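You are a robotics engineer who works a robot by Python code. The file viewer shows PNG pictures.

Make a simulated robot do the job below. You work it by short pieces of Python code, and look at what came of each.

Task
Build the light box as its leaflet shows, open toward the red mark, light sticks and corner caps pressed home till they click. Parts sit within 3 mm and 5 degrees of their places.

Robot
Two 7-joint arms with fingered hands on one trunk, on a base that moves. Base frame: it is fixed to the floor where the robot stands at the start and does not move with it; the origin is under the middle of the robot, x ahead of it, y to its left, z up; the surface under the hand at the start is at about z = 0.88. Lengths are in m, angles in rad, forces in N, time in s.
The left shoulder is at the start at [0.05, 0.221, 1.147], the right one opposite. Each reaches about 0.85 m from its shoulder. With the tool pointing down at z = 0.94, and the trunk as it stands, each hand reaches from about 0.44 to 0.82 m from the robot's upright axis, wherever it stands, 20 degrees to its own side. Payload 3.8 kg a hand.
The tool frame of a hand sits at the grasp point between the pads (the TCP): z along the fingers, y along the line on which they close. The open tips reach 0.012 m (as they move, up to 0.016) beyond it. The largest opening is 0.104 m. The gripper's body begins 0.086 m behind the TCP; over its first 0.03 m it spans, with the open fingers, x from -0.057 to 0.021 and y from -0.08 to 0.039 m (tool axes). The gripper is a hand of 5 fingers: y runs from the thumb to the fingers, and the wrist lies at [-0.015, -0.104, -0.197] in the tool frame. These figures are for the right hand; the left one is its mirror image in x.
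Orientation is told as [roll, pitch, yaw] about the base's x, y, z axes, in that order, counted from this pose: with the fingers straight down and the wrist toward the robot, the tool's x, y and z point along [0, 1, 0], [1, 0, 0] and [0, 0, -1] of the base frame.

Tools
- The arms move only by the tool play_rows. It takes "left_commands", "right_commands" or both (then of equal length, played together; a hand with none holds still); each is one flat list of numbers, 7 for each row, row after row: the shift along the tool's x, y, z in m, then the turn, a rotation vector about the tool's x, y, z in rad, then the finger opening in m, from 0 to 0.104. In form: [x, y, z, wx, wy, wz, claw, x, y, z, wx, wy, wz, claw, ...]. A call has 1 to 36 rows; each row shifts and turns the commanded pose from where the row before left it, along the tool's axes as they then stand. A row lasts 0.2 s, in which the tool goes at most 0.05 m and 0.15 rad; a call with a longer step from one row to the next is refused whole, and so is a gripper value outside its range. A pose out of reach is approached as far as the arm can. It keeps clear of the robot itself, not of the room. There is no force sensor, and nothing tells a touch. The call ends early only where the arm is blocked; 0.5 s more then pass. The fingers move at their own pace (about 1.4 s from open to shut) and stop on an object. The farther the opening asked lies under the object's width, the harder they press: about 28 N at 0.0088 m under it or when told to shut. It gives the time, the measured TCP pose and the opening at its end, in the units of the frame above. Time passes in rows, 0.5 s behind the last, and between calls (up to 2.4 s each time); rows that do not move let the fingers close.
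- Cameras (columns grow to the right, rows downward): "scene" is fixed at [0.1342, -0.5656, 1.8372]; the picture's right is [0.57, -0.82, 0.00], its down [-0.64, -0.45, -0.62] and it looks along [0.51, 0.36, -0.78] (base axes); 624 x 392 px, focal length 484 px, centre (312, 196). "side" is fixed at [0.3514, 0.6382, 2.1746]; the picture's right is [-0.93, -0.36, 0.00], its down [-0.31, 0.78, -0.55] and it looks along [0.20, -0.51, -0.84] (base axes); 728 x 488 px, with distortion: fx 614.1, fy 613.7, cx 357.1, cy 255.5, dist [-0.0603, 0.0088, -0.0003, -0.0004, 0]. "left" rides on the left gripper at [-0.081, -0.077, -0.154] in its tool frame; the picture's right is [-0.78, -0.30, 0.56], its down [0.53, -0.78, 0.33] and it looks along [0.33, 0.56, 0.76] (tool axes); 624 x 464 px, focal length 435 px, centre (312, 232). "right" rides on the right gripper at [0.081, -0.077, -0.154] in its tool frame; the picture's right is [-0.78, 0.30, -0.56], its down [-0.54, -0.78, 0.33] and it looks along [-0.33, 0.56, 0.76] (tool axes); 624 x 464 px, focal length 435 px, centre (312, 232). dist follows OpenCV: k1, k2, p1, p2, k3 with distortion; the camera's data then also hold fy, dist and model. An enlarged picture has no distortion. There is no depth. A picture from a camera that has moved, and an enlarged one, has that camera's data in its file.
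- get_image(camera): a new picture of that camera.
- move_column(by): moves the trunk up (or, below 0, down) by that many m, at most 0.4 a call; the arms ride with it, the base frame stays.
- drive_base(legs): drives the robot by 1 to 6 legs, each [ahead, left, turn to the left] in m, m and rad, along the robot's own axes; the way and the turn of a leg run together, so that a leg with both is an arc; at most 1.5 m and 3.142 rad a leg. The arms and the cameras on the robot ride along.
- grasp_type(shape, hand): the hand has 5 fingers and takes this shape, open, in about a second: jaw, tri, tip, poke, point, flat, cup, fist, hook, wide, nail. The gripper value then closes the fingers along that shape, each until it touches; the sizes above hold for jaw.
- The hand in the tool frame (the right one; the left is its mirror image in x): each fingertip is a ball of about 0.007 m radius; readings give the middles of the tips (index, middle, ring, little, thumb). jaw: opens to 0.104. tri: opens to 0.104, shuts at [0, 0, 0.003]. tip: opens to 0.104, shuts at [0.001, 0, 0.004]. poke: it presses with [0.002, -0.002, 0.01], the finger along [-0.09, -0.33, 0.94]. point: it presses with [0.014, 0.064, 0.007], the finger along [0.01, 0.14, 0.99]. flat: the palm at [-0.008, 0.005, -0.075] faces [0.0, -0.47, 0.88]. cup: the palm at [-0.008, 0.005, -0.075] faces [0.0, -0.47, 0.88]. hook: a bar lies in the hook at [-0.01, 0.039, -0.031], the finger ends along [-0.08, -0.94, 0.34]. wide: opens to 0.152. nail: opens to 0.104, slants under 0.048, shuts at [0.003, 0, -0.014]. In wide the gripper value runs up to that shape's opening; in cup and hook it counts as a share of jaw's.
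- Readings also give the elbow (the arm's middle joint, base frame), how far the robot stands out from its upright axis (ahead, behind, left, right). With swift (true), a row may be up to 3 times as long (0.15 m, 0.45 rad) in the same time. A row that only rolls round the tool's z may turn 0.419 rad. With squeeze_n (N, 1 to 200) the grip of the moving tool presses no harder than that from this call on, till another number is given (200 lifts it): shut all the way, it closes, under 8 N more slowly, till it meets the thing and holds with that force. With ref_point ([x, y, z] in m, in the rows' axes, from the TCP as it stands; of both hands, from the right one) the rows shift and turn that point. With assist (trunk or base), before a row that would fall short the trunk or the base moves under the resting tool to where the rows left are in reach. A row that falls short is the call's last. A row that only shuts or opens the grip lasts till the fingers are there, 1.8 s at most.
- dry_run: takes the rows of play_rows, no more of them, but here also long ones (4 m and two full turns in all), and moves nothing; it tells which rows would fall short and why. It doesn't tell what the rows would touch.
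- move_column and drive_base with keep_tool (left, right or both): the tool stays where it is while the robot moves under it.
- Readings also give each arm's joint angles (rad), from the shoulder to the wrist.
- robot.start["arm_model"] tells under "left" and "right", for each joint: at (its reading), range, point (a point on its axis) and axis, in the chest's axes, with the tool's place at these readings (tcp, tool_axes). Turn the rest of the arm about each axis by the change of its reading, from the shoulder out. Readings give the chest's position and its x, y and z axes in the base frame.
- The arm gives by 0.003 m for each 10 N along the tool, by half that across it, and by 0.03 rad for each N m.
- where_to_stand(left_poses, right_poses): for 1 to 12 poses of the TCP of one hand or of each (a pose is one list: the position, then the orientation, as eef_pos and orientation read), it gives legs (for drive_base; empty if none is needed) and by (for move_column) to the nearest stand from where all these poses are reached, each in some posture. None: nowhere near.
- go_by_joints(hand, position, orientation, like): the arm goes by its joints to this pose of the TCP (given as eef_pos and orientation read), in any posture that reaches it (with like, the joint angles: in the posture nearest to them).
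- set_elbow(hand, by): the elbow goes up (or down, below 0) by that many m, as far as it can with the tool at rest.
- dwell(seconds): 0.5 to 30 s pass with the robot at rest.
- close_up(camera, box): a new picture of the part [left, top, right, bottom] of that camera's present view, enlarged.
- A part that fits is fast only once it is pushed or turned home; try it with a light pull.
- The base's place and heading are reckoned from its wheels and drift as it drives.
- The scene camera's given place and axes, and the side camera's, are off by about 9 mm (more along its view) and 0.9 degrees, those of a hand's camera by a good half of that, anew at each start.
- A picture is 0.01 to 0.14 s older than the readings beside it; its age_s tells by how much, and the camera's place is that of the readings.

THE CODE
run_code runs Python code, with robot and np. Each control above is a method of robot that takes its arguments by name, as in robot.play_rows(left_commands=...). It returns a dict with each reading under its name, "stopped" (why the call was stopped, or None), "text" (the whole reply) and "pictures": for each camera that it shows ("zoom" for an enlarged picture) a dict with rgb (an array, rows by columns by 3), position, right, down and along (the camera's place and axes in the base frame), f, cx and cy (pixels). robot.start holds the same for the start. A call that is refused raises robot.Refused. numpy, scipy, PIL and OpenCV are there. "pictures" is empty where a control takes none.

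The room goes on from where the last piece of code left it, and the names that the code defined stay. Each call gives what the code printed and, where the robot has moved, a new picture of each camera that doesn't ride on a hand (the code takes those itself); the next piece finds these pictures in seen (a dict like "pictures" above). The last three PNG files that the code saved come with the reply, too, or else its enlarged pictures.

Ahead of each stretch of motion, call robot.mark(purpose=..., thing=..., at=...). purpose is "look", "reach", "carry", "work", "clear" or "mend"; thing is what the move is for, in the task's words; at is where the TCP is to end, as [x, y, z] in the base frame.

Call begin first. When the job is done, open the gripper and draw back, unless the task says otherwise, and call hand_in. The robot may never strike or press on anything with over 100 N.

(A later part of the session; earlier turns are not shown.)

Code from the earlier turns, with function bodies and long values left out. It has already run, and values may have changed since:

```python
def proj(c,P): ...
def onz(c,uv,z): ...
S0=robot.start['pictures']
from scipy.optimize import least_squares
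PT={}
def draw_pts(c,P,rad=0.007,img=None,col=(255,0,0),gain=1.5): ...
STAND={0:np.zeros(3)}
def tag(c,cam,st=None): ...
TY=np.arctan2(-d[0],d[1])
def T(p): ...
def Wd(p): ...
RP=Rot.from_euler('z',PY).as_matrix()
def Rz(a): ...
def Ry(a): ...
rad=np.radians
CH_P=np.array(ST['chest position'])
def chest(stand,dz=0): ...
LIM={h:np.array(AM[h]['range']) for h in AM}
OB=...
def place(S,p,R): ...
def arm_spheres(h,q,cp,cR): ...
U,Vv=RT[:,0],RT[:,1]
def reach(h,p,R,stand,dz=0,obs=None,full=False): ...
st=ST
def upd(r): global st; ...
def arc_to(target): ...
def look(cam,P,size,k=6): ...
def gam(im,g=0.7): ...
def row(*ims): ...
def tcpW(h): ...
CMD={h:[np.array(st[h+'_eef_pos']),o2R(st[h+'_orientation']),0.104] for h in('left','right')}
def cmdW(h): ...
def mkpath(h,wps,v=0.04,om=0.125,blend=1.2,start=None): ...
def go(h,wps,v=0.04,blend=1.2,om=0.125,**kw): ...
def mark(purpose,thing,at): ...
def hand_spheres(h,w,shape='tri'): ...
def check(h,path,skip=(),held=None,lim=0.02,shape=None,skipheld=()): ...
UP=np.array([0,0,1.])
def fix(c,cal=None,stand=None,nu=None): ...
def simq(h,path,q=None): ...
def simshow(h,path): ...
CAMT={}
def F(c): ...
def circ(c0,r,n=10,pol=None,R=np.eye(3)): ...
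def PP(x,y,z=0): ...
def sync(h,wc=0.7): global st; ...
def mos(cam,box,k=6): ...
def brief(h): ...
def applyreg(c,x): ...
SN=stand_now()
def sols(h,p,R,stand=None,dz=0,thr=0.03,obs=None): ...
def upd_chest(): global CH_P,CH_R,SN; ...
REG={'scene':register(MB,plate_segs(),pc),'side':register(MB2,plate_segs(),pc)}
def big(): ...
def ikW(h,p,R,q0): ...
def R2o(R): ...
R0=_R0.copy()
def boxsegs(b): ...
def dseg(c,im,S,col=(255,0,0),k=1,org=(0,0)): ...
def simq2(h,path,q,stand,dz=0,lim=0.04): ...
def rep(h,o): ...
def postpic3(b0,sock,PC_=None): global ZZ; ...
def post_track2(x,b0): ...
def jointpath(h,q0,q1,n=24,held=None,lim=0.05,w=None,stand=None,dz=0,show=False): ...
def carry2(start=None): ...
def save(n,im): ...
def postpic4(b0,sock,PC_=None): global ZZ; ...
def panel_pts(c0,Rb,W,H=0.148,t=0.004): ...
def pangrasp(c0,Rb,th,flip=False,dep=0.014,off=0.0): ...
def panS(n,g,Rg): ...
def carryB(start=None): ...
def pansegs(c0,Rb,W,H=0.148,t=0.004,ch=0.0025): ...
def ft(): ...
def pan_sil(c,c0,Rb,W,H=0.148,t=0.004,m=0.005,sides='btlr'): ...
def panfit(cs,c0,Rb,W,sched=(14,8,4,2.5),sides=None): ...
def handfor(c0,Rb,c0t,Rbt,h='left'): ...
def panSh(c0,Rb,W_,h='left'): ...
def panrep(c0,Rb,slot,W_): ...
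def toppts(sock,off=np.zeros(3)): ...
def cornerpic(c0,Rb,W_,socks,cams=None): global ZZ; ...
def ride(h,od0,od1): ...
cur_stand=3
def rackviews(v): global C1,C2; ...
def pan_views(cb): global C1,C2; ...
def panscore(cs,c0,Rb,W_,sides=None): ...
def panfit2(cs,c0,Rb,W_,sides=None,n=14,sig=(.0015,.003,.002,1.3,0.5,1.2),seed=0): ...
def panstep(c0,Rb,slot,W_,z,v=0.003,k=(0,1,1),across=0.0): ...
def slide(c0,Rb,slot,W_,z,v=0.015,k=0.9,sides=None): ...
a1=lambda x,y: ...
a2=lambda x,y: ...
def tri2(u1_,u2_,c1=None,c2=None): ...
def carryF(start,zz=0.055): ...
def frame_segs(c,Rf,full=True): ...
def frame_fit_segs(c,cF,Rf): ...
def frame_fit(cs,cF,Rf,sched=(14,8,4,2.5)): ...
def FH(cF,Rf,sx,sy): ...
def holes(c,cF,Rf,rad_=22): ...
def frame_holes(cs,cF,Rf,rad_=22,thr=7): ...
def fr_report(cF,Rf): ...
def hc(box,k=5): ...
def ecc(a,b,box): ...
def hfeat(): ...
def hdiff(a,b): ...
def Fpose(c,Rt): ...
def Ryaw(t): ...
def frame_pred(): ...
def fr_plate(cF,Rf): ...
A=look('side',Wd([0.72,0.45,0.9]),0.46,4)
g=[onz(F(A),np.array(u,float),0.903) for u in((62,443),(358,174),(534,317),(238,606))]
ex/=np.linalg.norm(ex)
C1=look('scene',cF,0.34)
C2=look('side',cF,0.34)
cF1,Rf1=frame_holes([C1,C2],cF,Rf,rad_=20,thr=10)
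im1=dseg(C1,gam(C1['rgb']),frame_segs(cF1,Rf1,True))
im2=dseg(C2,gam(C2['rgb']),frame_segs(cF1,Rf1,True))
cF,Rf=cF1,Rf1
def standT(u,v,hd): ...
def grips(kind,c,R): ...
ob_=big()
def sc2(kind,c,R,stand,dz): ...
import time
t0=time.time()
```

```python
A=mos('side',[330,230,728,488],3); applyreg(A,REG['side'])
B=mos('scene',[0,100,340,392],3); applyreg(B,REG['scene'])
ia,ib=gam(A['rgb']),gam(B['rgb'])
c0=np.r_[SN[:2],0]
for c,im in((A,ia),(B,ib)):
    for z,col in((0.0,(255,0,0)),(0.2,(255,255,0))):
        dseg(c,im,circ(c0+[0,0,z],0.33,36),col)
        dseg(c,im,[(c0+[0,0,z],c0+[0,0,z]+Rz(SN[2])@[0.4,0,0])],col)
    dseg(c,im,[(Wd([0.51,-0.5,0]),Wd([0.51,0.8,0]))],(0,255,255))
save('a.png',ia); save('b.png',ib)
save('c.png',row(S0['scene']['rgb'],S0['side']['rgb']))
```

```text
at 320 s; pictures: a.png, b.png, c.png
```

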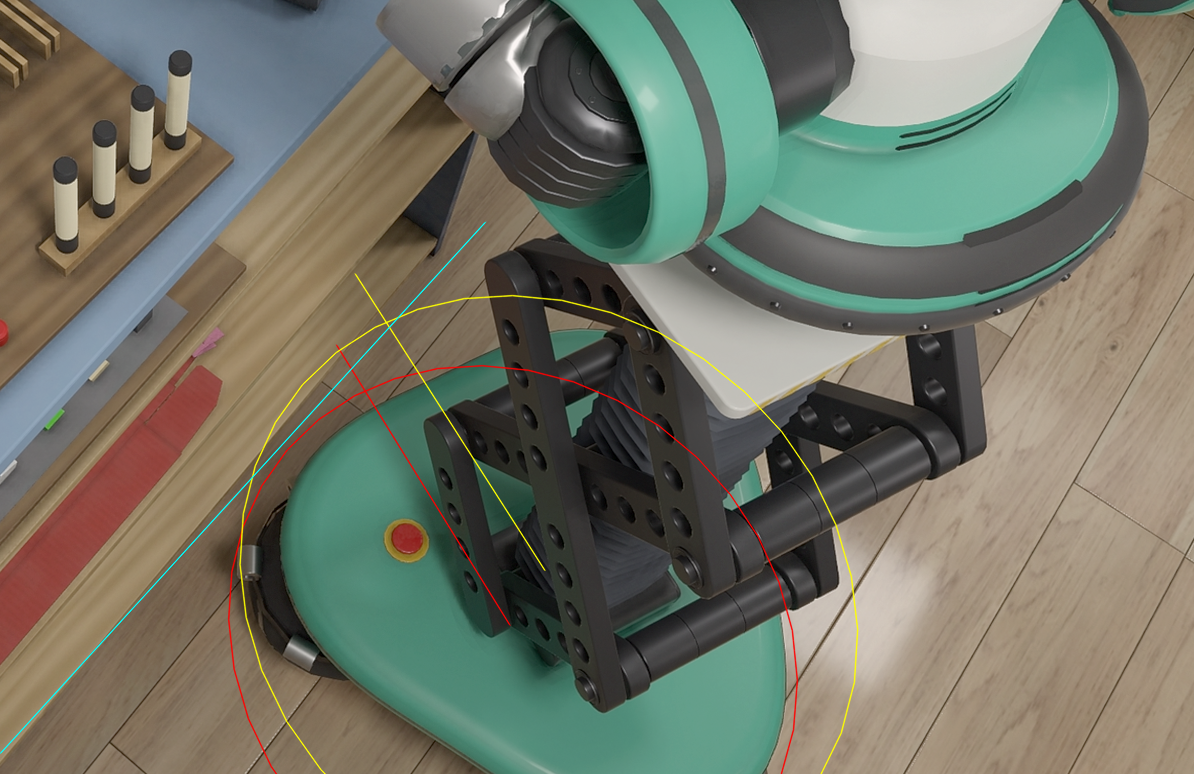

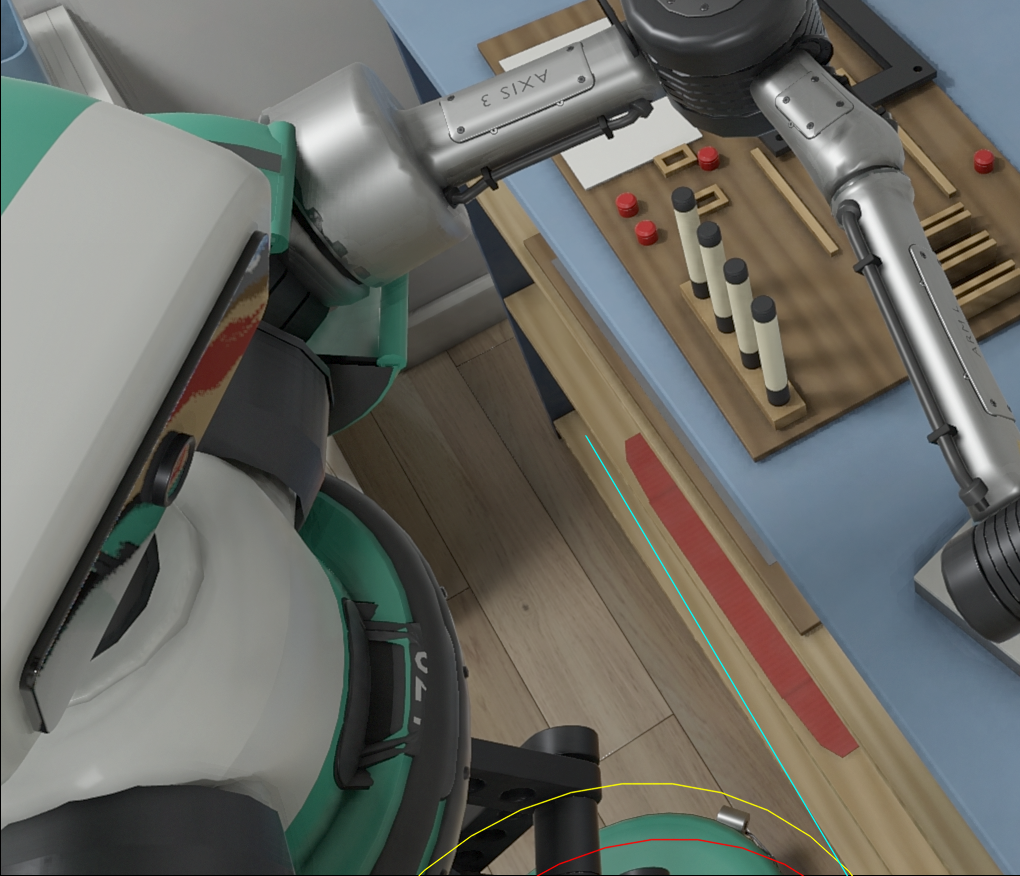

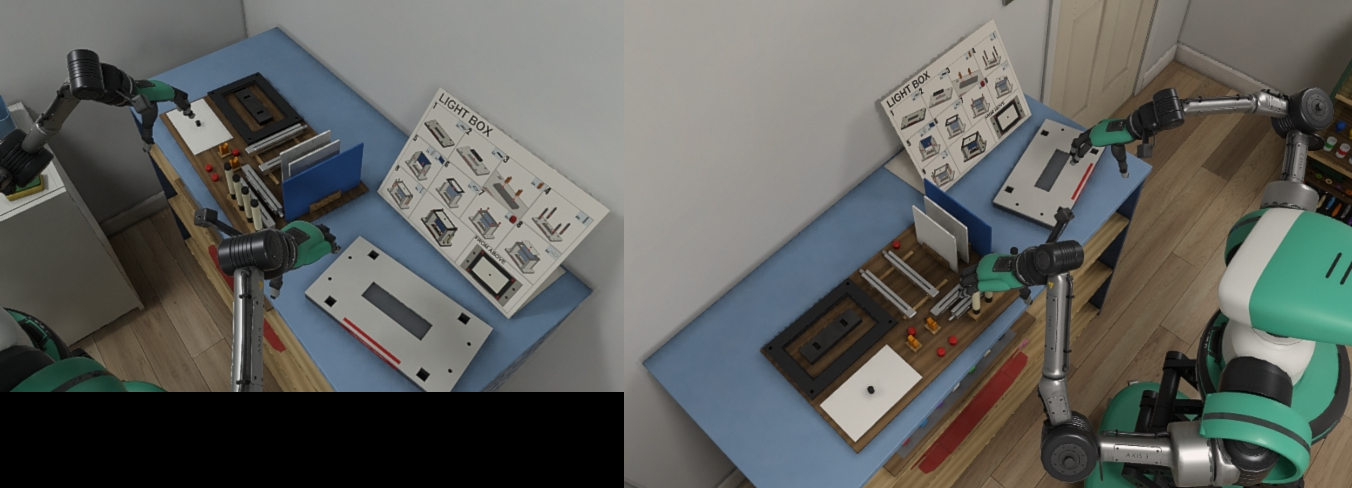

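```python
def sdist(A,B):
    D=np.linalg.norm(A[:,None,:3]-B[None,:,:3],axis=2)-A[:,None,3]-B[None,:,3]; i,j=np.unravel_index(D.argmin(),D.shape); return D.min(),i,j
LEAN={'left':rad(1.5),'right':rad(0)}
def grips(c,R,yl=0.06,yr=-0.04): return (c+R@[.0701,yl,-.001],R@R0),(c+R@[-.0701,yr,-.003],R@R0)
for yl,yr in((.05,-.04),(.06,-.04),(.07,-.04),(.075,-.04)):
    L,Rr=grips(cF,Rf,yl,yr); SL=place(hand_spheres('left',0.05,'tri'),*L); SR=place(hand_spheres('right',0.05,'tri'),*Rr)
    d,i,j=sdist(SL,SR); print(yl,yr,round(d*1000,1),hand_spheres('left',0.05,'tri')[i].round(3),hand_spheres('right',0.05,'tri')[j].round(3))
def sc2(c,R,stand,dz):
    L,Rr=grips(c,R); return (round(float(reach('left',*L,stand,dz,ob_)[0]),2),round(float(reach('right',*Rr,stand,dz,ob_)[0]),2))
for v in(0.15,0.2,0.25,0.3):
    print(' v',v,[sc2(cF,Rf,standT(0.21,v,hd),0) for hd in(-10,-5,0,5,10,15)])
for v in(-0.1,-0.05,0.0,0.05,0.1):
    print(' v',v,[sc2(PP(0,0,0.17),RP,standT(0.18,v,hd),0.0) for hd in(-30,-20,-10,0,10)])
```

```text
0.05 -0.04 47.5 [ 0.015 -0.104 -0.197  0.052] [ 0.084 -0.083 -0.168  0.025]
0.06 -0.04 48.9 [-0.084 -0.083 -0.168  0.025] [ 0.007  0.009 -0.096  0.015]
0.07 -0.04 50.5 [-0.084 -0.083 -0.168  0.025] [ 0.007  0.009 -0.096  0.015]
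0.075 -0.04 51.7 [-0.084 -0.083 -0.168  0.025] [ 0.007  0.009 -0.096  0.015]
 v 0.15 [(1.22, -1.0), (1.12, -1.0), (1.0, -1.0), (0.85, -1.0), (0.66, -0.1), (0.28, 0.08)]
 v 0.2 [(1.16, -1.0), (1.22, -0.24), (1.11, -0.07), (0.97, 0.07), (0.81, 0.21), (0.59, 0.33)]
 v 0.25 [(1.09, -0.06), (1.19, 0.06), (1.18, 0.18), (1.05, 0.3), (0.89, 0.41), (0.7, 0.53)]
 v 0.3 [(1.06, 0.15), (1.15, 0.26), (1.12, 0.37), (0.98, 0.48), (0.82, 0.59), (0.65, 0.67)]
 v -0.1 [(0.51, 0.77), (0.58, 0.7), (0.63, 0.54), (0.57, 0.39), (0.32, 0.24)]
 v -0.05 [(0.51, 0.87), (0.57, 0.71), (0.62, 0.55), (0.4, 0.39), (0.13, 0.25)]
 v 0.0 [(0.5, 0.93), (0.57, 0.75), (0.48, 0.58), (0.21, 0.43), (-0.13, 0.29)]
 v 0.05 [(0.53, 1.0), (0.53, 0.81), (0.28, 0.64), (-0.08, 0.49), (-1.0, 0.36)]
 v 0.1 [(0.55, 1.05), (0.35, 0.9), (-0.06, 0.72), (-1.0, 0.57), (-1.0, 0.45)]
at 320 s; pictures: none, as the robot has not moved
```

```python
import linecache
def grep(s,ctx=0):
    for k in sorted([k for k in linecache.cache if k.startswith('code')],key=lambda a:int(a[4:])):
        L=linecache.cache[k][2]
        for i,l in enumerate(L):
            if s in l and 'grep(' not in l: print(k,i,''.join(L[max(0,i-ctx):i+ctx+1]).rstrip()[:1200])
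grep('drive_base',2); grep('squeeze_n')
```

```text
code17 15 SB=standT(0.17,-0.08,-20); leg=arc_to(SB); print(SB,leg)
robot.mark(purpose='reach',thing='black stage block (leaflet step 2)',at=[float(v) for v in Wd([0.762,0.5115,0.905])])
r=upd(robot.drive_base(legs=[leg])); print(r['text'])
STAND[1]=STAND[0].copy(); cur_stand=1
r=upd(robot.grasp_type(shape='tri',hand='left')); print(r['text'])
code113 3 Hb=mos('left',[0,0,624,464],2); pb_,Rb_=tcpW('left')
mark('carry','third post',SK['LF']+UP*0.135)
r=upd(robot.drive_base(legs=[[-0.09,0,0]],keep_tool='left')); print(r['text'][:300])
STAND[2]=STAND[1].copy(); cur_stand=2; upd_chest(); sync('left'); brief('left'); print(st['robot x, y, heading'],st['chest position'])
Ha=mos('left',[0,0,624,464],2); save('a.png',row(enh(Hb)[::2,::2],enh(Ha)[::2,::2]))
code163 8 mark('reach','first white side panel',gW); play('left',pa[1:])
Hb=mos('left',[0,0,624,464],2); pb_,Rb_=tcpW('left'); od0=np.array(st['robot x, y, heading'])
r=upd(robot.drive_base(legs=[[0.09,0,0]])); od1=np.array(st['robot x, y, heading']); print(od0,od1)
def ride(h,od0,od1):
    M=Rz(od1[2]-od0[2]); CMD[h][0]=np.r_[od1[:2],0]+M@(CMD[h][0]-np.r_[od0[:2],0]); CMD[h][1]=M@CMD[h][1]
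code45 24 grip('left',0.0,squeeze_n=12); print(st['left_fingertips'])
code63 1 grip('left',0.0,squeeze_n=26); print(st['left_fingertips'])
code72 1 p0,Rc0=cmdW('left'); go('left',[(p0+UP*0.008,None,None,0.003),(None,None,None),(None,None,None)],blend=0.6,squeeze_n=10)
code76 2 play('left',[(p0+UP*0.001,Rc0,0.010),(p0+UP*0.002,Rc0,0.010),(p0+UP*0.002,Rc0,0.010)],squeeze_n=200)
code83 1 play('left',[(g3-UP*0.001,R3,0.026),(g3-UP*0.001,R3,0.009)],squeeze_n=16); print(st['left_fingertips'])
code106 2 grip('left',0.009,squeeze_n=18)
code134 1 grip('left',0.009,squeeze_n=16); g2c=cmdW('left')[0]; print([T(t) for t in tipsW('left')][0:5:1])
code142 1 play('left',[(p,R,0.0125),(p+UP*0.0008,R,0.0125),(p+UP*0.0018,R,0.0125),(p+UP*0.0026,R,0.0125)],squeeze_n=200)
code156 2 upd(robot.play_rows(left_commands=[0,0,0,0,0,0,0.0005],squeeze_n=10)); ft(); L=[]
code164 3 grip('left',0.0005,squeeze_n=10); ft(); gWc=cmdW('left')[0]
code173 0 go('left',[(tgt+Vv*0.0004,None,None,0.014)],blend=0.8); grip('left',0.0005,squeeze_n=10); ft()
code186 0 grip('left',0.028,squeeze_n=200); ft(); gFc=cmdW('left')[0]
at 320 s; pictures: none, as the robot has not moved
```

```python
SB2=standT(0.20,0.25,12); leg=arc_to(SB2); print(np.round(leg,3))
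# right arm's commanded pose from readings
x,y,hd=st['robot x, y, heading']
cR_=tag(robot.get_image(camera='right')['pictures']['right'],'right',st); print('right' in CAMT, CAMT.get('right'))
print(CMD['right'], st['right_eef_pos'], st['right_orientation'])
def rideW(pose,s0,s1):
    M=Rz(s1[2]-s0[2]); return np.r_[s1[:2],0]+M@(pose[0]-np.r_[s0[:2],0]),M@pose[1]
pl0=(cmdW('left')[0]+UP*0.035,cmdW('left')[1]); pr0=tcpW('right')
def stand_along(s0,leg,t):
    a_,l_,th=np.array(leg)*t; a,b=(np.sin(th)/th,(1-np.cos(th))/th) if abs(th)>1e-6 else (1,0)
    return np.r_[s0[:2]+(Rz(s0[2])@np.r_[np.array([[a,-b],[b,a]])@[a_,l_],0])[:2],s0[2]+th]
sts=[stand_along(SN,leg,t) for t in np.linspace(0,1,15)]
print([T(np.r_[s[:2],0])[:2].round(3).tolist() for s in sts[::2]])
for h,pz in(('left',pl0),('right',pr0)):
    P=[(*rideW(pz,SN,s),0.05) for s in sts]; check(h,P,lim=0.08); print(h,T(P[-1][0]),np.degrees(R2o(P[-1][1]))-[0,0,np.degrees(TY)])
pl1=rideW(pl0,SN,SB2); pr1=rideW(pr0,SN,SB2)
gL,gR=grips(cF,Rf)
print(T(gL[0]),T(gR[0]))
ql=simq('left',mkpath('left',[(pl0[0],None,None)]))[-1][0]; qr=st['right_joint angles']
pL=mkpath('left',[(gL[0]+UP*0.06-Vv*0.03,gL[1],0.05),(gL[0]+UP*0.016,gL[1],0.05,0.02)],start=(*pl1,0.0235))
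pR=mkpath('right',[(Wd([0.70,0.2,1.12]),gR[1],0.07),(gR[0]+UP*0.07-Vv*0.03,gR[1],0.05),(gR[0]+UP*0.016,gR[1],0.05,0.02)],start=(*pr1,0.104))
for h,P,q in(('left',pL,ql),('right',pR,qr)):
    check(h,P,lim=0.03,shape='tri'); o=simq2(h,P,q,SB2,0,lim=0.08); rep(h,o); print(np.array([a[0] for a in o])[::3].round(2))
```

```text
[0.002 0.338 0.577]
True (array([ 0.081, -0.077, -0.154]), array([[-0.7745, -0.5363, -0.3355],
       [ 0.2966, -0.7762,  0.5563],
       [-0.5588,  0.3314,  0.7602]]))
[array([ 0.2592, -0.6602,  1.2486]), array([[ 0.6594,  0.7518,  0.0028],
       [ 0.7518, -0.6594,  0.0002],
       [ 0.002 ,  0.002 , -1.    ]]), 0.104] [0.2597, -0.6603, 1.2498] [0.001, 0.004, -0.72]
[[0.171, -0.082], [0.187, -0.036], [0.199, 0.011], [0.207, 0.058], [0.211, 0.106], [0.212, 0.154], [0.208, 0.202], [0.2, 0.25]]
15 rows; near: {'PLN': (46.6, 3), 'pL': (58.1, 3), 'PLF': (49.3, 4), 'pB': (73.6, 3)}
left [0.6688 0.3829 1.1274] [ 3.483  -4.0634 48.1711]
15 rows; near: {}
right [0.697  0.0432 1.2498] [ 0.0573  0.2292 11.8854]
[0.8396 0.5417 0.9001] [0.7032 0.4366 0.9014]
12 rows; near: {'tray': (13.9, 11), 'table': (19.9, 11)}
err 0.0001 {} end [ 1.41  0.38 -1.76  0.82  1.38 -0.65  0.44] marg [1.09 0.71 0.74 0.78 1.48 0.21 1.08] maxstep 0.3 elbow [0.42 0.61 1.21]
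[[ 1.87  0.31 -1.73  1.7   1.18 -1.8   1.92]
 [ 1.76  0.45 -1.81  1.6   1.02 -1.37  1.55]
 [ 1.59  0.46 -1.82  1.21  1.13 -0.87  0.95]
 [ 1.44  0.38 -1.77  0.86  1.36 -0.67  0.48]]
17 rows; near: {'tray': (14.8, 16), 'lid': (18.7, 16), 'table': (21.4, 16)}
err 0.3239 {} end [-1.15  2.57  1.02  1.67  0.98 -1.17  2.  ] marg [0.   0.   1.46 0.4  1.11 0.78 1.  ] maxstep 0.2 elbow [ 0.53 -0.05  1.35]
[[-0.04  2.05  0.4   2.02  1.75 -1.1   0.67]
 [-0.29  2.34  0.47  2.11  1.61 -0.89  1.14]
 [-0.69  2.57  0.72  2.03  1.38 -0.96  1.6 ]
 [-1.15  2.57  1.11  1.83  1.11 -1.23  1.7 ]
 [-1.15  2.57  1.07  1.7   1.04 -1.2   1.89]
 [-1.15  2.57  1.02  1.67  0.98 -1.17  2.  ]]
at 320 s; pictures: none, as the robot has not moved
```

```python
print('right pick'); sols('right',gR[0],gR[1],SB2,0,thr=0.1)
SB3=standT(0.175,-0.07,-20)
bL,bR=grips(PP(0,0,0.165),RP)
print('right box'); sols('right',*bR,SB3,0,thr=0.1)
print('left pick'); sols('left',*gL,SB2,0,thr=0.2)
print('left box'); sols('left',*bL,SB3,0,thr=0.1)
print('right now'); sols('right',*pr1,SB2,0,thr=0.05)
```

```text
right pick
   0 0.16 [ 1.79 -0.22 -2.41  1.23  1.32 -0.9   1.86] [0.52 0.18 1.3 ]
   0 0.37 [ 1.54 -0.03 -2.02  1.23  0.95 -1.16  1.72] [0.54 0.13 1.24]
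   0 0.45 [ 1.23  0.05 -1.6   1.23  0.58 -1.36  1.5 ] [0.53 0.11 1.16]
   0 0.22 [ 0.92 -0.01 -1.17  1.23  0.18 -1.46  1.24] [0.48 0.12 1.09]
   0 0.21 [ 0.66 -0.19 -0.78  1.23 -0.23 -1.45  0.95] [0.42 0.15 1.05]
   1 0.16 [ 1.79 -0.22 -2.41  1.23 -1.82  0.9  -1.28] [0.52 0.18 1.3 ]
   1 0.31 [ 1.65 -0.09 -2.18  1.23 -2.04  1.06 -1.36] [0.53 0.15 1.27]
   1 0.4 [ 1.48 -0.   -1.94  1.23 -2.26  1.2  -1.46] [0.54 0.12 1.22]
   1 0.37 [ 1.29  0.04 -1.68  1.23 -2.49  1.32 -1.59] [0.53 0.11 1.18]
   1 0.14 [ 1.1   0.04 -1.42  1.23 -2.72  1.41 -1.74] [0.51 0.11 1.13]
right box
   0 0.15 [ 0.6  -0.25 -0.19  1.78  0.11 -1.78 -0.3 ] [ 0.31 -0.27  1.05]
   0 0.62 [ 1.92  0.61 -1.95  1.78  1.38 -0.79  0.68] [ 0.3  -0.5   1.34]
   0 0.73 [ 1.29  0.61 -1.21  1.78  1.05 -1.22  0.5 ] [ 0.29 -0.5   1.2 ]
   0 0.44 [ 0.84  0.3  -0.63  1.78  0.67 -1.57  0.2 ] [ 0.3  -0.42  1.09]
   0 0.24 [ 0.62 -0.16 -0.25  1.78  0.2  -1.77 -0.22] [ 0.31 -0.29  1.05]
   1 0.13 [ 2.31  0.36 -2.44  1.78 -1.4   0.4  -2.45] [ 0.3  -0.44  1.43]
   1 0.51 [ 2.01  0.58 -2.06  1.78 -1.7   0.71 -2.44] [ 0.3  -0.5   1.36]
   1 0.47 [ 1.6   0.66 -1.58  1.78 -1.92  1.01 -2.54] [ 0.29 -0.51  1.27]
   1 0.32 [ 1.2   0.58 -1.09  1.78 -2.15  1.28 -2.69] [ 0.3  -0.5   1.18]
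   1 0.12 [ 0.89  0.37 -0.71  1.78 -2.4   1.52 -2.89] [ 0.3  -0.44  1.1 ]
left pick
   0 0.35 [ 0.9  -0.06  0.    0.77  0.08 -1.01 -0.15] [0.41 0.5  1.1 ]
   0 0.58 [ 0.97  0.18 -0.58  0.77  0.53 -0.94  0.1 ] [0.41 0.56 1.12]
   0 0.74 [ 1.17  0.33 -1.21  0.77  0.98 -0.79  0.31] [0.41 0.59 1.16]
   0 0.69 [ 1.43  0.34 -1.88  0.77  1.48 -0.58  0.42] [0.43 0.6  1.21]
   0 0.26 [ 0.91 -0.14  0.2   0.77 -0.07 -1.01 -0.24] [0.41 0.49 1.11]
   1 0.22 [ 1.26  0.36 -1.43  0.77 -2.    0.72 -2.78] [0.42 0.6  1.18]
   1 0.26 [ 1.34  0.36 -1.66  0.77 -1.84  0.65 -2.74] [0.42 0.6  1.19]
   1 0.28 [ 1.43  0.34 -1.88  0.77 -1.66  0.58 -2.72] [0.43 0.6  1.21]
   1 0.28 [ 1.51  0.31 -2.1   0.77 -1.46  0.51 -2.72] [0.43 0.59 1.23]
   1 0.25 [ 1.58  0.26 -2.31  0.77 -1.23  0.43 -2.76] [0.44 0.58 1.24]
left box
   0 0.14 [ 0.71 -0.26 -0.14  1.61 -0.6  -1.8   0.57] [ 0.43 -0.01  1.07]
   0 0.13 [ 1.09  0.42 -0.9   1.61  0.4  -1.88  1.29] [0.53 0.14 1.15]
   0 0.34 [ 1.51  0.58 -1.45  1.61  0.84 -1.67  1.58] [0.56 0.17 1.25]
   0 0.53 [ 1.96  0.51 -2.03  1.61  1.22 -1.36  1.76] [0.55 0.16 1.35]
   1 0.14 [ 0.71 -0.26 -0.14  1.61  2.54  1.8  -2.57] [ 0.43 -0.01  1.07]
   1 0.16 [ 1.16  0.47 -1.    1.61 -2.65  1.85 -1.79] [0.54 0.15 1.17]
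   1 0.34 [ 1.51  0.58 -1.45  1.61 -2.3   1.67 -1.56] [0.56 0.17 1.25]
   1 0.58 [ 1.88  0.54 -1.92  1.61 -1.99  1.43 -1.41] [0.55 0.16 1.33]
   1 0.23 [ 2.18  0.38 -2.33  1.61 -1.71  1.16 -1.33] [0.53 0.13 1.4 ]
right now
   0 0.08 [ 2.88  1.25 -2.44  2.02  1.64 -1.26  0.67] [ 0.37 -0.22  1.37]
   0 0.5 [ 2.28  1.35 -1.76  2.02  1.51 -1.43  0.67] [ 0.39 -0.22  1.32]
   0 0.41 [ 1.52  1.3  -0.92  2.02  1.39 -1.59  0.65] [ 0.42 -0.21  1.28]
   0 0.25 [ 1.16  1.16 -0.48  2.02  1.26 -1.76  0.61] [ 0.44 -0.19  1.24]
   0 0.1 [ 1.02  0.99 -0.26  2.02  1.11 -1.91  0.55] [ 0.46 -0.16  1.2 ]
   1 0.08 [ 2.88  1.25 -2.44  2.02 -1.51  1.26 -2.47] [ 0.37 -0.22  1.37]
   1 0.5 [ 2.28  1.35 -1.76  2.02 -1.63  1.43 -2.47] [ 0.39 -0.22  1.32]
   1 0.41 [ 1.52  1.3  -0.92  2.02 -1.76  1.59 -2.49] [ 0.42 -0.21  1.28]
   1 0.25 [ 1.16  1.16 -0.48  2.02 -1.89  1.76 -2.53] [ 0.44 -0.19  1.24]
   1 0.1 [ 1.02  0.99 -0.26  2.02 -2.03  1.91 -2.6 ] [ 0.46 -0.16  1.2 ]
   2 0.06 [ 0.13  2.51  0.02  2.02  2.23 -0.71  0.43] [ 0.31 -0.13  1.51]
   2 0.24 [ 0.11  2.32  0.13  2.02  2.01 -0.85  0.55] [ 0.32 -0.17  1.47]
   2 0.43 [ 0.04  2.14  0.28  2.02  1.85 -1.01  0.63] [ 0.34 -0.19  1.43]
   2 0.5 [-0.11  1.97  0.51  2.02  1.7  -1.18  0.66] [ 0.36 -0.21  1.39]
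   2 0.5 [-0.5   1.83  0.98  2.02  1.57 -1.34  0.68] [ 0.38 -0.22  1.35]
   3 0.06 [ 0.13  2.51  0.02  2.02 -0.91  0.71 -2.71] [ 0.31 -0.13  1.51]
   3 0.24 [ 0.11  2.32  0.13  2.02 -1.13  0.85 -2.59] [ 0.32 -0.17  1.47]
   3 0.43 [ 0.04  2.14  0.28  2.02 -1.3   1.01 -2.52] [ 0.34 -0.19  1.43]
   3 0.5 [-0.11  1.97  0.51  2.02 -1.44  1.18 -2.48] [ 0.36 -0.21  1.39]
   3 0.5 [-0.5   1.83  0.98  2.02 -1.57  1.34 -2.47] [ 0.38 -0.22  1.35]
at 320 s; pictures: none, as the robot has not moved
```

```python
mark('mend','top frame',gL[0])
go('left',[(pl0[0],None,0.05,0.02)],blend=0.8)
od0=np.array(st['robot x, y, heading'])
r=upd(robot.drive_base(legs=[arc_to(SB2)])); print([l for l in r['text'].split('\n') if l.split(':')[0] not in st])
od1=np.array(st['robot x, y, heading']); print(od0,od1)
for h in('left','right'): ride(h,od0,od1)
STAND[4]=STAND[3].copy(); cur_stand=4; upd_chest()
for h in('left','right'): sync(h); brief(h)
print(T(np.r_[SN[:2],0]),np.degrees(SN[2]-TY),st['chest position'])
```

```text
t 321.1 cmdT [ 0.6366 -0.2263  1.1274] meas-cmd [ 0.3 -1.   0.8] [-0.06 -0.04 -0.02] w 0.0477 q [ 1.9   0.3  -1.74  1.71  1.2  -1.8   1.95] elbowT [0.54 0.08 1.35]
[]
[ 0.127  -0.1386 -0.718 ] [ 0.2635  0.1627 -0.169 ]
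t 323.6 cmdT [0.6685 0.3676 1.1274] meas-cmd [ 3.4 -3.9  2.1] [ 0.07 -0.04  0.14] w 0.0493 q [ 1.9   0.3  -1.74  1.71  1.2  -1.8   1.95] elbowT [0.42 0.58 1.35]
t 323.6 cmdT [0.6867 0.027  1.2486] meas-cmd [ 6.  -3.2 -0.3] [0.11 0.35 0.14] w 0.1039 q [-0.02  2.03  0.39  2.03  1.75 -1.11  0.66] elbowT [ 0.34 -0.21  1.41]
[0.1961 0.2481 0.    ] 10.38406608841888 [0.2467, 0.1628, 1.2732]
at 324 s; pictures: scene, side
```

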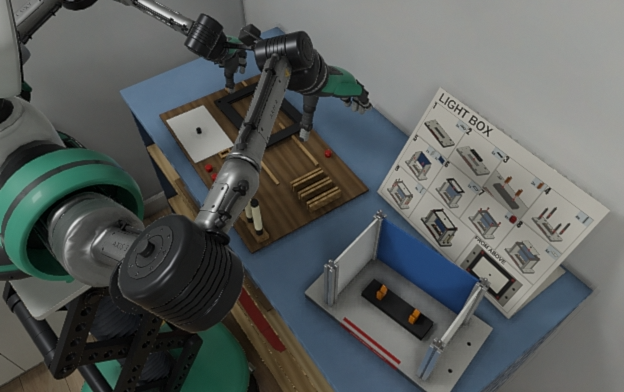

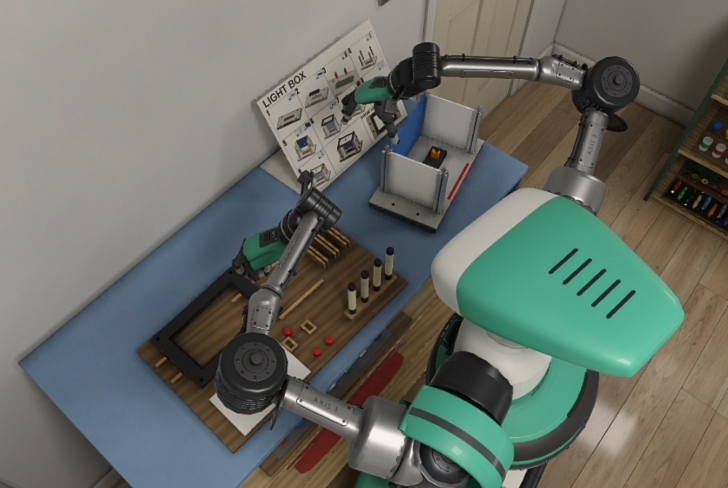

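```python
r=robot.get_image(camera='left'); print(r['text'])
HL=mos('left',[0,0,624,464],2); HR=mos('right',[0,0,624,464],2)
def overlay(c):
    im=gam(c['rgb'],0.6).copy(); dseg(c,im,frame_segs(cF,Rf,False))
    for n in('railN','railF','rack','tray'): dseg(c,im,boxsegs(OB[n]),(0,255,0))
    for n in('c1','c2','c3','c4'): draw_pts(c,PT[n],rad=0.009,img=im,col=(0,0,255))
    return im
save('a.png',overlay(HL)); save('b.png',overlay(HR))
```

```text
taken
at 324 s; pictures: a.png, b.png
```

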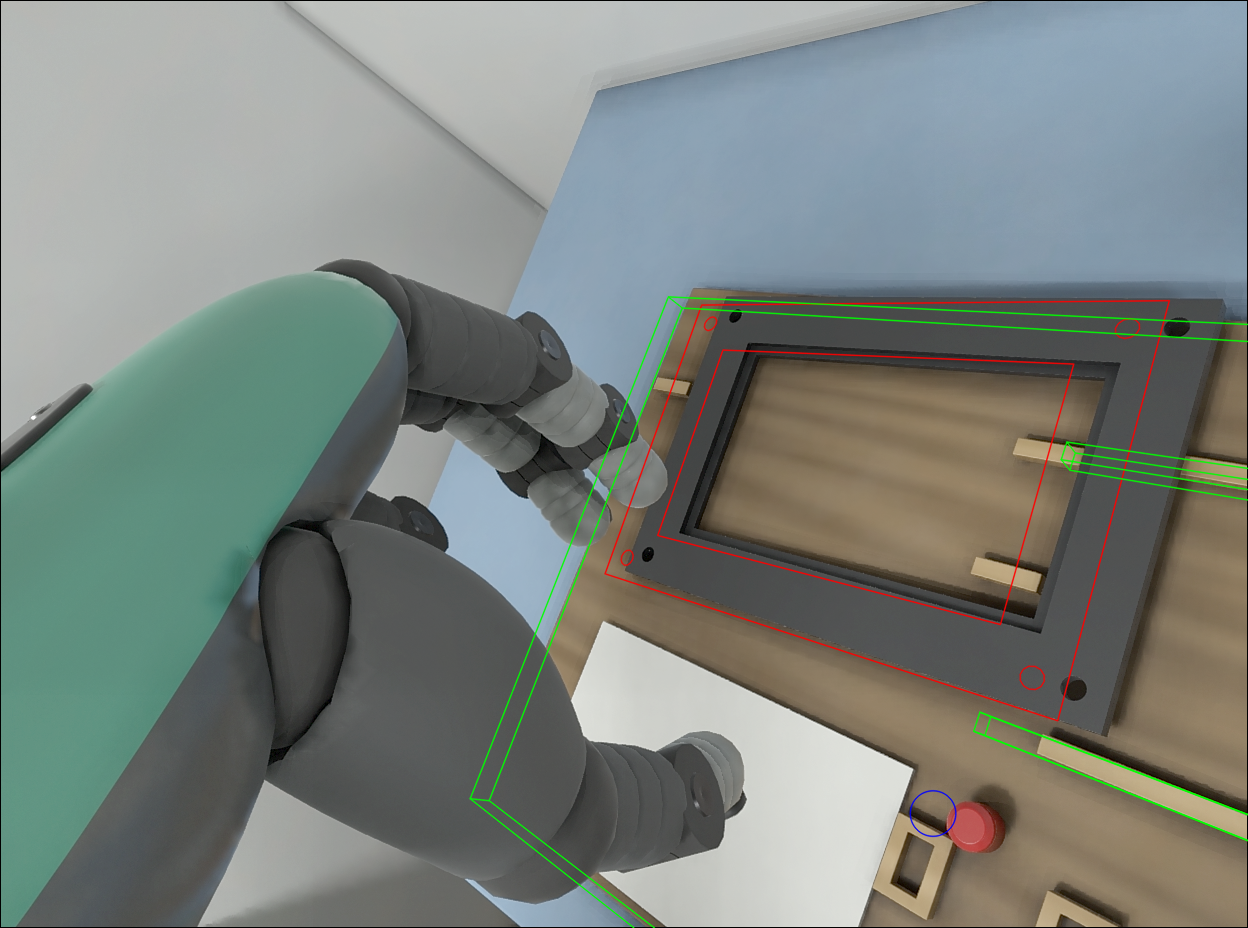

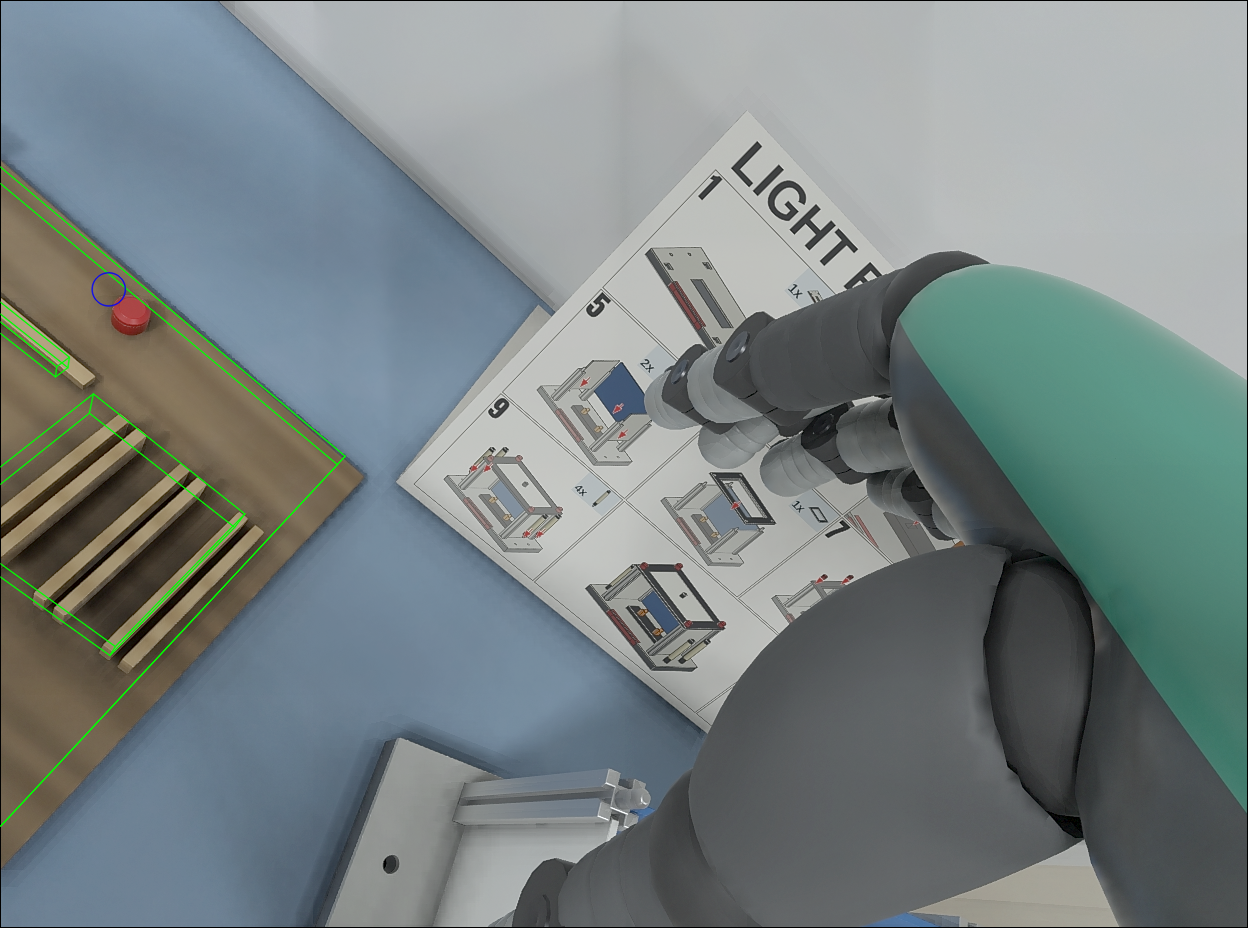

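```python
dR=Rz(rad(0.15))
CMD['left'][0]=CMD['left'][0]+np.array([3.3,-3.3,0])/1000; CMD['left'][1]=dR@CMD['left'][1]
CMD['right'][0]=CMD['right'][0]+np.array([5.5,-3.2,0])/1000; CMD['right'][1]=dR@CMD['right'][1]
for h in('left','right'): sync(h); brief(h)
HL=mos('left',[0,0,624,464],2); HR=mos('right',[0,0,624,464],2)
pairs=[(HL,FH(cF,Rf,1,1),(735,316)),(HL,FH(cF,Rf,1,-1),(1177,327)),(HL,FH(cF,Rf,-1,-1),(1073,688)),(HL,FH(cF,Rf,-1,1),(647,554)),(HL,PT['c1'],(974,830)),
       (HR,PT['c4'],(130,312)),(HR,PP(0.035,0.15,0),(391,863)),(HR,PP(.075,.115,.169),(647,797))]
def fit_stand(pairs,n):
    s0=STAND[n].copy()
    def res(s):
        S=dict(STAND); S[n]=s
        return np.concatenate([(proj(fix(c,stand=S),P)[0]-u)*(1 if c['cam']=='left' else 0.5) for c,P,u in pairs])
    so=least_squares(res,s0,x_scale=[.01,.01,.02]); print(s0,'->',so.x.round(4),'res',so.fun.round(1)); return so.x
STAND[4]=fit_stand(pairs,4); upd_chest(); print(T(np.r_[SN[:2],0]),np.degrees(SN[2]-TY))
for h in('left','right'): brief(h)
save('a.png',overlay(HL)); save('b.png',overlay(HR))
```

```text
t 323.6 cmdT [0.6727 0.3657 1.1274] meas-cmd [-0.2 -1.   2.4] [ 0.02 -0.05 -0.07] w 0.0493 q [ 1.9   0.3  -1.74  1.71  1.2  -1.8   1.95] elbowT [0.42 0.58 1.35]
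t 323.6 cmdT [0.6929 0.0259 1.2486] meas-cmd [ 0.6 -0.3 -0.3] [ 0.09  0.3  -0.04] w 0.1039 q [-0.02  2.03  0.39  2.03  1.75 -1.11  0.66] elbowT [ 0.34 -0.21  1.41]
[ 0.0059  0.0029 -0.0262] -> [ 0.0119  0.0064 -0.0112] res [-0.3  0.9  0.1 -0.2  2.   0.7  0.3  2.1 -4.6 -2.6  2.5  0.5  2.1  1.9  2.4  0.5]
[0.1967 0.2564 0.    ] 11.239864648523213
t 323.6 cmdT [0.6715 0.3811 1.1274] meas-cmd [-0.2 -1.   2.4] [ 0.02 -0.05 -0.07] w 0.0493 q [ 1.9   0.3  -1.74  1.71  1.2  -1.8   1.95] elbowT [0.42 0.58 1.35]
t 323.6 cmdT [0.6968 0.0417 1.2486] meas-cmd [ 0.6 -0.3 -0.3] [ 0.09  0.3  -0.04] w 0.1039 q [-0.02  2.03  0.39  2.03  1.75 -1.11  0.66] elbowT [ 0.34 -0.21  1.41]
at 324 s; pictures: a.png, b.png
```

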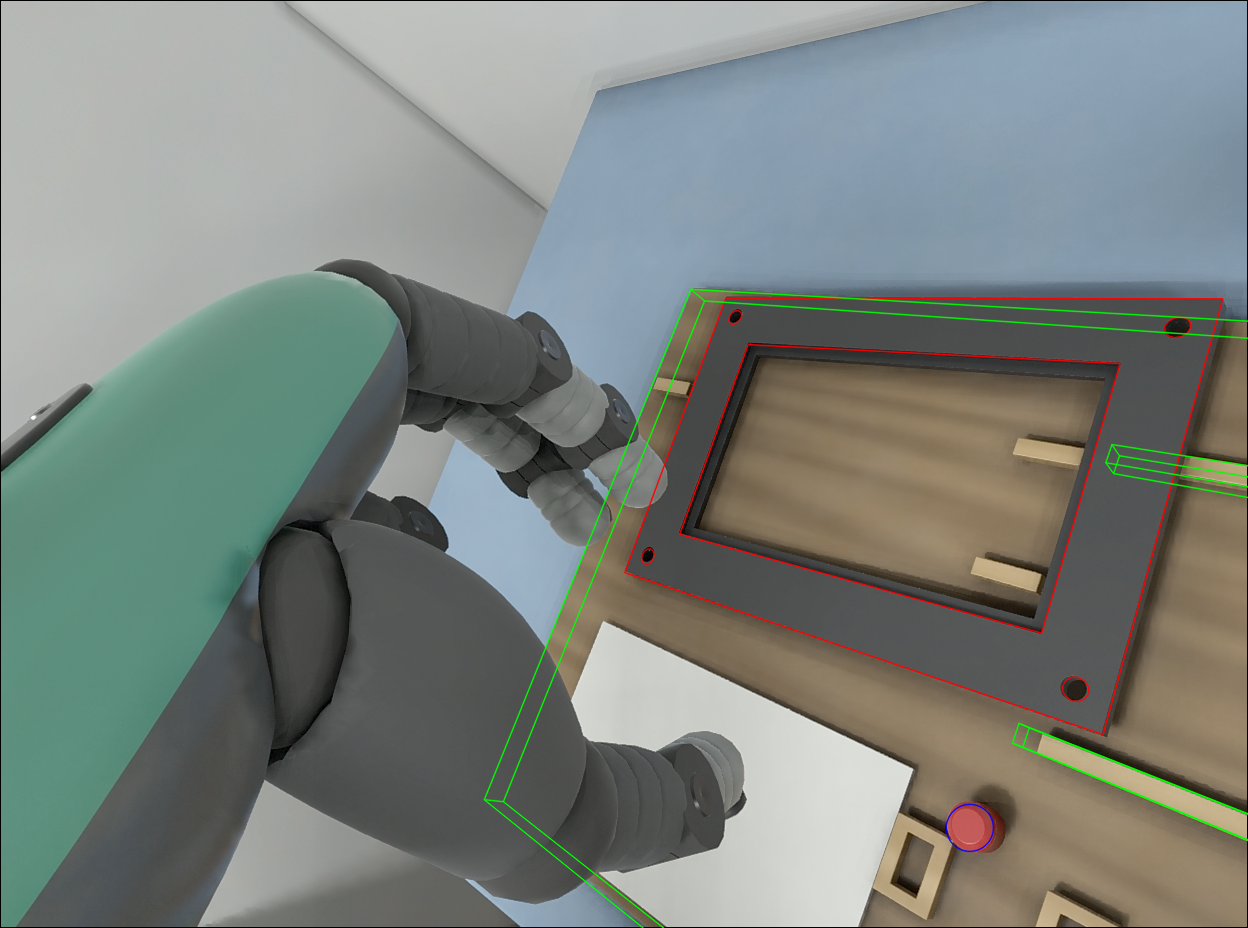

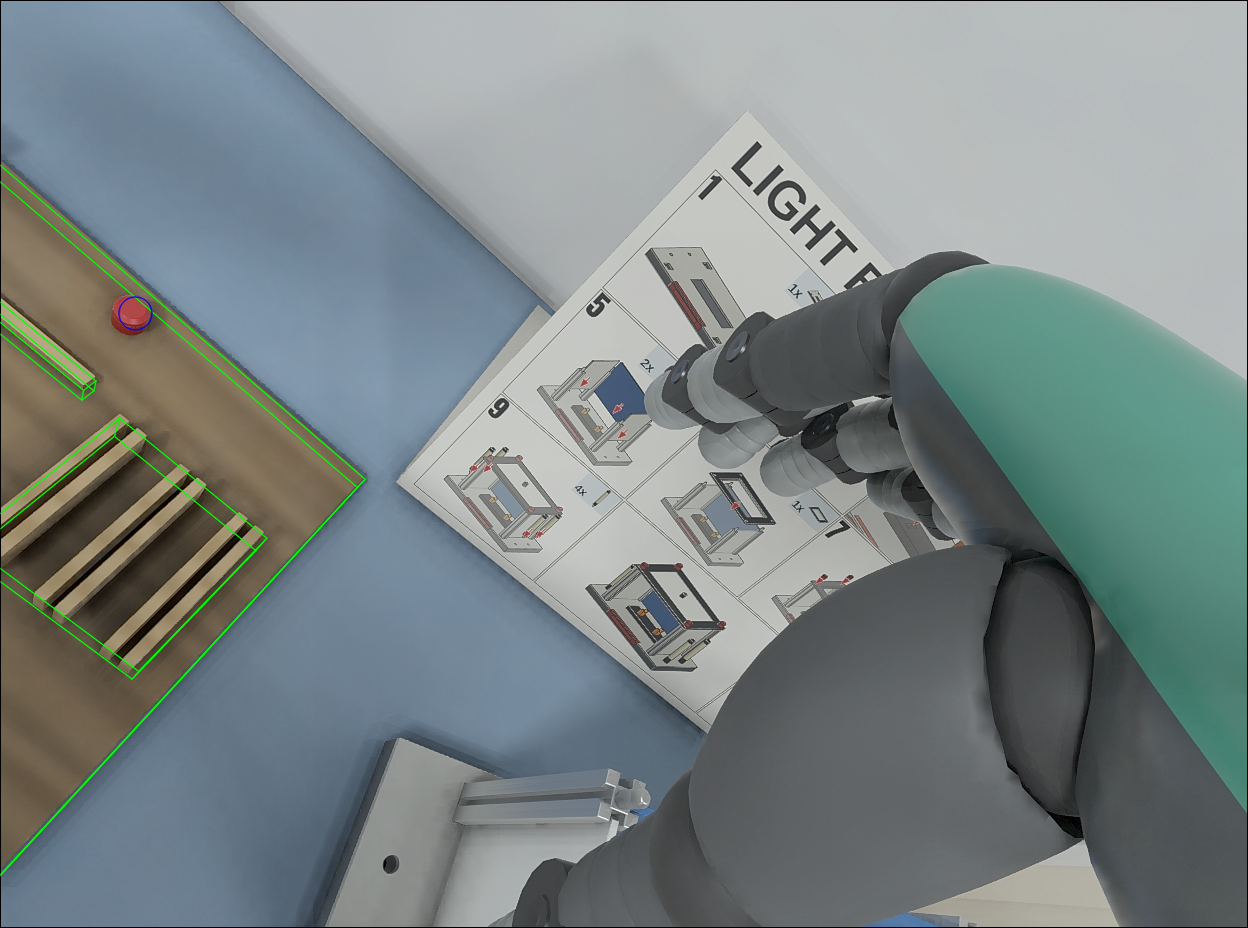

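```python
def grips(c,R,yl=0.055,yr=-0.04): return (c+R@[.0701,yl,-.001],R@Ry(rad(-1.5))@R0),(c+R@[-.0701,yr,-.003],R@R0)
gL,gR=grips(cF,Rf); print(T(gL[0]),T(gR[0]),T(OB['tray'][0]),OB['tray'][2])
OB['fr']=(cF-Rf[:,2]*0.004,Rf,np.array([.0878,.1277,.004]))
pL=mkpath('left',[(gL[0]+UP*0.07-Vv*0.02-U*0.02,gL[1],0.05),(gL[0]+UP*0.02,gL[1],0.05,0.02)])
check('left',pL,lim=0.03); simshow('left',pL); qL=simq('left',pL)[-1][0]
hR=gR[0]+UP*0.07
qR,e=ikW('right',hR,gR[1],[1.5,0.0,-1.9,1.23,0.88,-1.2,1.68]); print(qR.round(2),e)
P=jointpath('right',st['right_joint angles'],qR,show=True,w=0.05,lim=0.08)
cp,cR=chest(SN,0)
SLh=np.vstack([place(hand_spheres('left',0.05,'tri'),*pL[-1][:2]),arm_spheres('left',qL,cp,cR)[0]])
print([round(sdist(SLh,np.vstack([place(hand_spheres('right',0.104,'tri'),p,R),arm_spheres('right',np.array(st['right_joint angles'])*(1-s)+qR*s,cp,cR)[0]]))[0]*1000) for (p,R,w),s in zip(P,np.linspace(0,1,24))])
pR2=mkpath('right',[(gR[0]+UP*0.02,None,0.05,0.02),(gR[0],None,0.05,0.02)],start=(hR,gR[1],0.104)); o=simq2('right',pR2,qR,SN,0,lim=0.08); rep('right',o)
```

```text
[0.8398 0.5367 0.9002] [0.7032 0.4366 0.9014] [0.693  0.3701 0.8836] [0.1697 0.279  0.0078]
12 rows; near: {'fr': (7.1, 11), 'tray': (17.1, 11), 'table': (23.7, 11)}
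sim: err 0.0001 arm near {} end q [ 1.46  0.42 -1.84  0.93  1.32 -0.61  0.58] margins [1.08 0.71 0.69 0.8  1.54 0.22 1.06] elbow end [0.427 0.621 1.224]
[ 1.59  0.05 -1.86  1.36  0.95 -1.31  1.64] 1.2911629593274358e-16
24 rows; near: {'PLF': (5.8, 7), 'pB': (31.4, 8), 'pL': (33.7, 7), 'rack': (36.1, 15), 'tray': (43.5, 18), 'table': (50.1, 18), 'railF': (59.9, 15), 'railN': (53.4, 19), 'fr': (28.7, 19), 'c1': (55.5, 20), 'h1': (66.3, 21), 'lid': (62.2, 21), 'h2': (78.6, 19)}
arm {'PLN': 54.4}
[[0.7, 0.04, 1.25], [0.73, -0.03, 1.18], [0.75, 0.01, 1.08], [0.75, 0.14, 1.01], [0.72, 0.29, 0.97], [0.69, 0.4, 0.96]]
[393, 421, 443, 458, 463, 456, 443, 425, 402, 375, 344, 311, 278, 244, 214, 174, 132, 95, 68, 55, 43, 24, 2, -13]
err 0.0 {} end [ 1.47  0.   -1.94  1.25  0.86 -1.21  1.69] marg [1.38 0.4  0.63 1.15 1.91 0.7  1.31] maxstep 0.03 elbow [0.54 0.12 1.22]
at 324 s; pictures: none, as the robot has not moved
```

```python
for tgt in([0.68,0.20,1.17],[0.66,0.22,1.14],[0.66,0.24,1.12]):
    hR=Wd(tgt); qR,e=ikW('right',hR,gR[1],[1.8,0.3,-1.75,1.7,1.2,-1.5,1.3]); print(tgt,qR.round(2),round(e,4))
    P=jointpath('right',st['right_joint angles'],qR,show=True,w=0.05,lim=0.1)
    print(min([round(sdist(SLh,np.vstack([place(hand_spheres('right',0.104,'tri'),p,R),arm_spheres('right',np.array(st['right_joint angles'])*(1-s)+qR*s,cp,cR)[0]]))[0]*1000) for (p,R,w),s in zip(P,np.linspace(0,1,24))]))
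    pR2=mkpath('right',[(Wd([0.70,0.36,0.96]),None,0.05),(gR[0]+UP*0.02,None,0.05,0.03)],start=(hR,gR[1],0.104)); o=simq2('right',pR2,qR,SN,0,lim=0.08); rep('right',o); check('right',pR2,lim=0.04,shape='tri')
    print([round(sdist(SLh,np.vstack([place(hand_spheres('right',w,'tri'),p,R),arm_spheres('right',a[0],cp,cR)[0]]))[0]*1000) for (p,R,w),a in zip(pR2,o)])
```

```text
[0.68, 0.2, 1.17] [ 1.97  0.91 -1.66  2.11  1.23 -1.51  1.35] 0.0
24 rows; near: {'PLF': (96.4, 10)}
arm {}
[[0.7, 0.04, 1.25], [0.69, -0.01, 1.23], [0.69, -0.0, 1.19], [0.69, 0.06, 1.17], [0.69, 0.13, 1.16], [0.68, 0.18, 1.16]]
227
err 0.0 {} end [ 1.48  0.03 -1.88  1.29  0.86 -1.26  1.66] marg [1.   0.43 0.69 0.41 1.64 0.5  1.32] maxstep 0.12 elbow [0.54 0.12 1.23]
12 rows; near: {'fr': (6.0, 11), 'c1': (32.1, 9), 'railN': (36.7, 8), 'tray': (18.8, 11), 'lid': (21.7, 11), 'table': (25.4, 11)}
[224, 202, 173, 146, 119, 94, 73, 57, 39, 21, 13, 13]
[0.66, 0.22, 1.14] [ 1.93  0.86 -1.69  2.17  1.17 -1.51  1.47] 0.0
24 rows; near: {'PLF': (89.8, 9)}
arm {}
[[0.7, 0.04, 1.25], [0.69, -0.01, 1.22], [0.69, 0.01, 1.18], [0.69, 0.07, 1.15], [0.68, 0.15, 1.14], [0.66, 0.21, 1.14]]
202
err 0.0 {} end [ 1.48  0.03 -1.88  1.29  0.86 -1.26  1.66] marg [1.04 0.43 0.69 0.35 1.7  0.5  1.32] maxstep 0.12 elbow [0.54 0.12 1.23]
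12 rows; near: {'fr': (6.0, 11), 'c1': (32.4, 8), 'railN': (35.5, 8), 'tray': (18.8, 11), 'lid': (21.7, 11), 'table': (25.4, 11)}
[200, 183, 158, 133, 110, 86, 66, 53, 35, 19, 13, 13]
[0.66, 0.24, 1.12] [ 1.9   0.79 -1.72  2.14  1.13 -1.5   1.53] 0.0
24 rows; near: {'PLF': (81.1, 9), 's1': (99.7, 23)}
arm {}
[[0.7, 0.04, 1.25], [0.69, -0.01, 1.21], [0.69, 0.01, 1.17], [0.69, 0.08, 1.14], [0.68, 0.17, 1.13], [0.66, 0.22, 1.12]]
179
err 0.0 {} end [ 1.49  0.03 -1.88  1.29  0.86 -1.26  1.66] marg [1.08 0.43 0.68 0.37 1.74 0.51 1.31] maxstep 0.12 elbow [0.54 0.12 1.23]
11 rows; near: {'fr': (6.0, 10), 'c1': (32.9, 7), 'railN': (35.7, 7), 'tray': (18.8, 10), 'lid': (21.7, 10), 'table': (25.4, 10)}
[177, 161, 136, 112, 88, 69, 54, 36, 20, 13, 13]
at 324 s; pictures: none, as the robot has not moved
```

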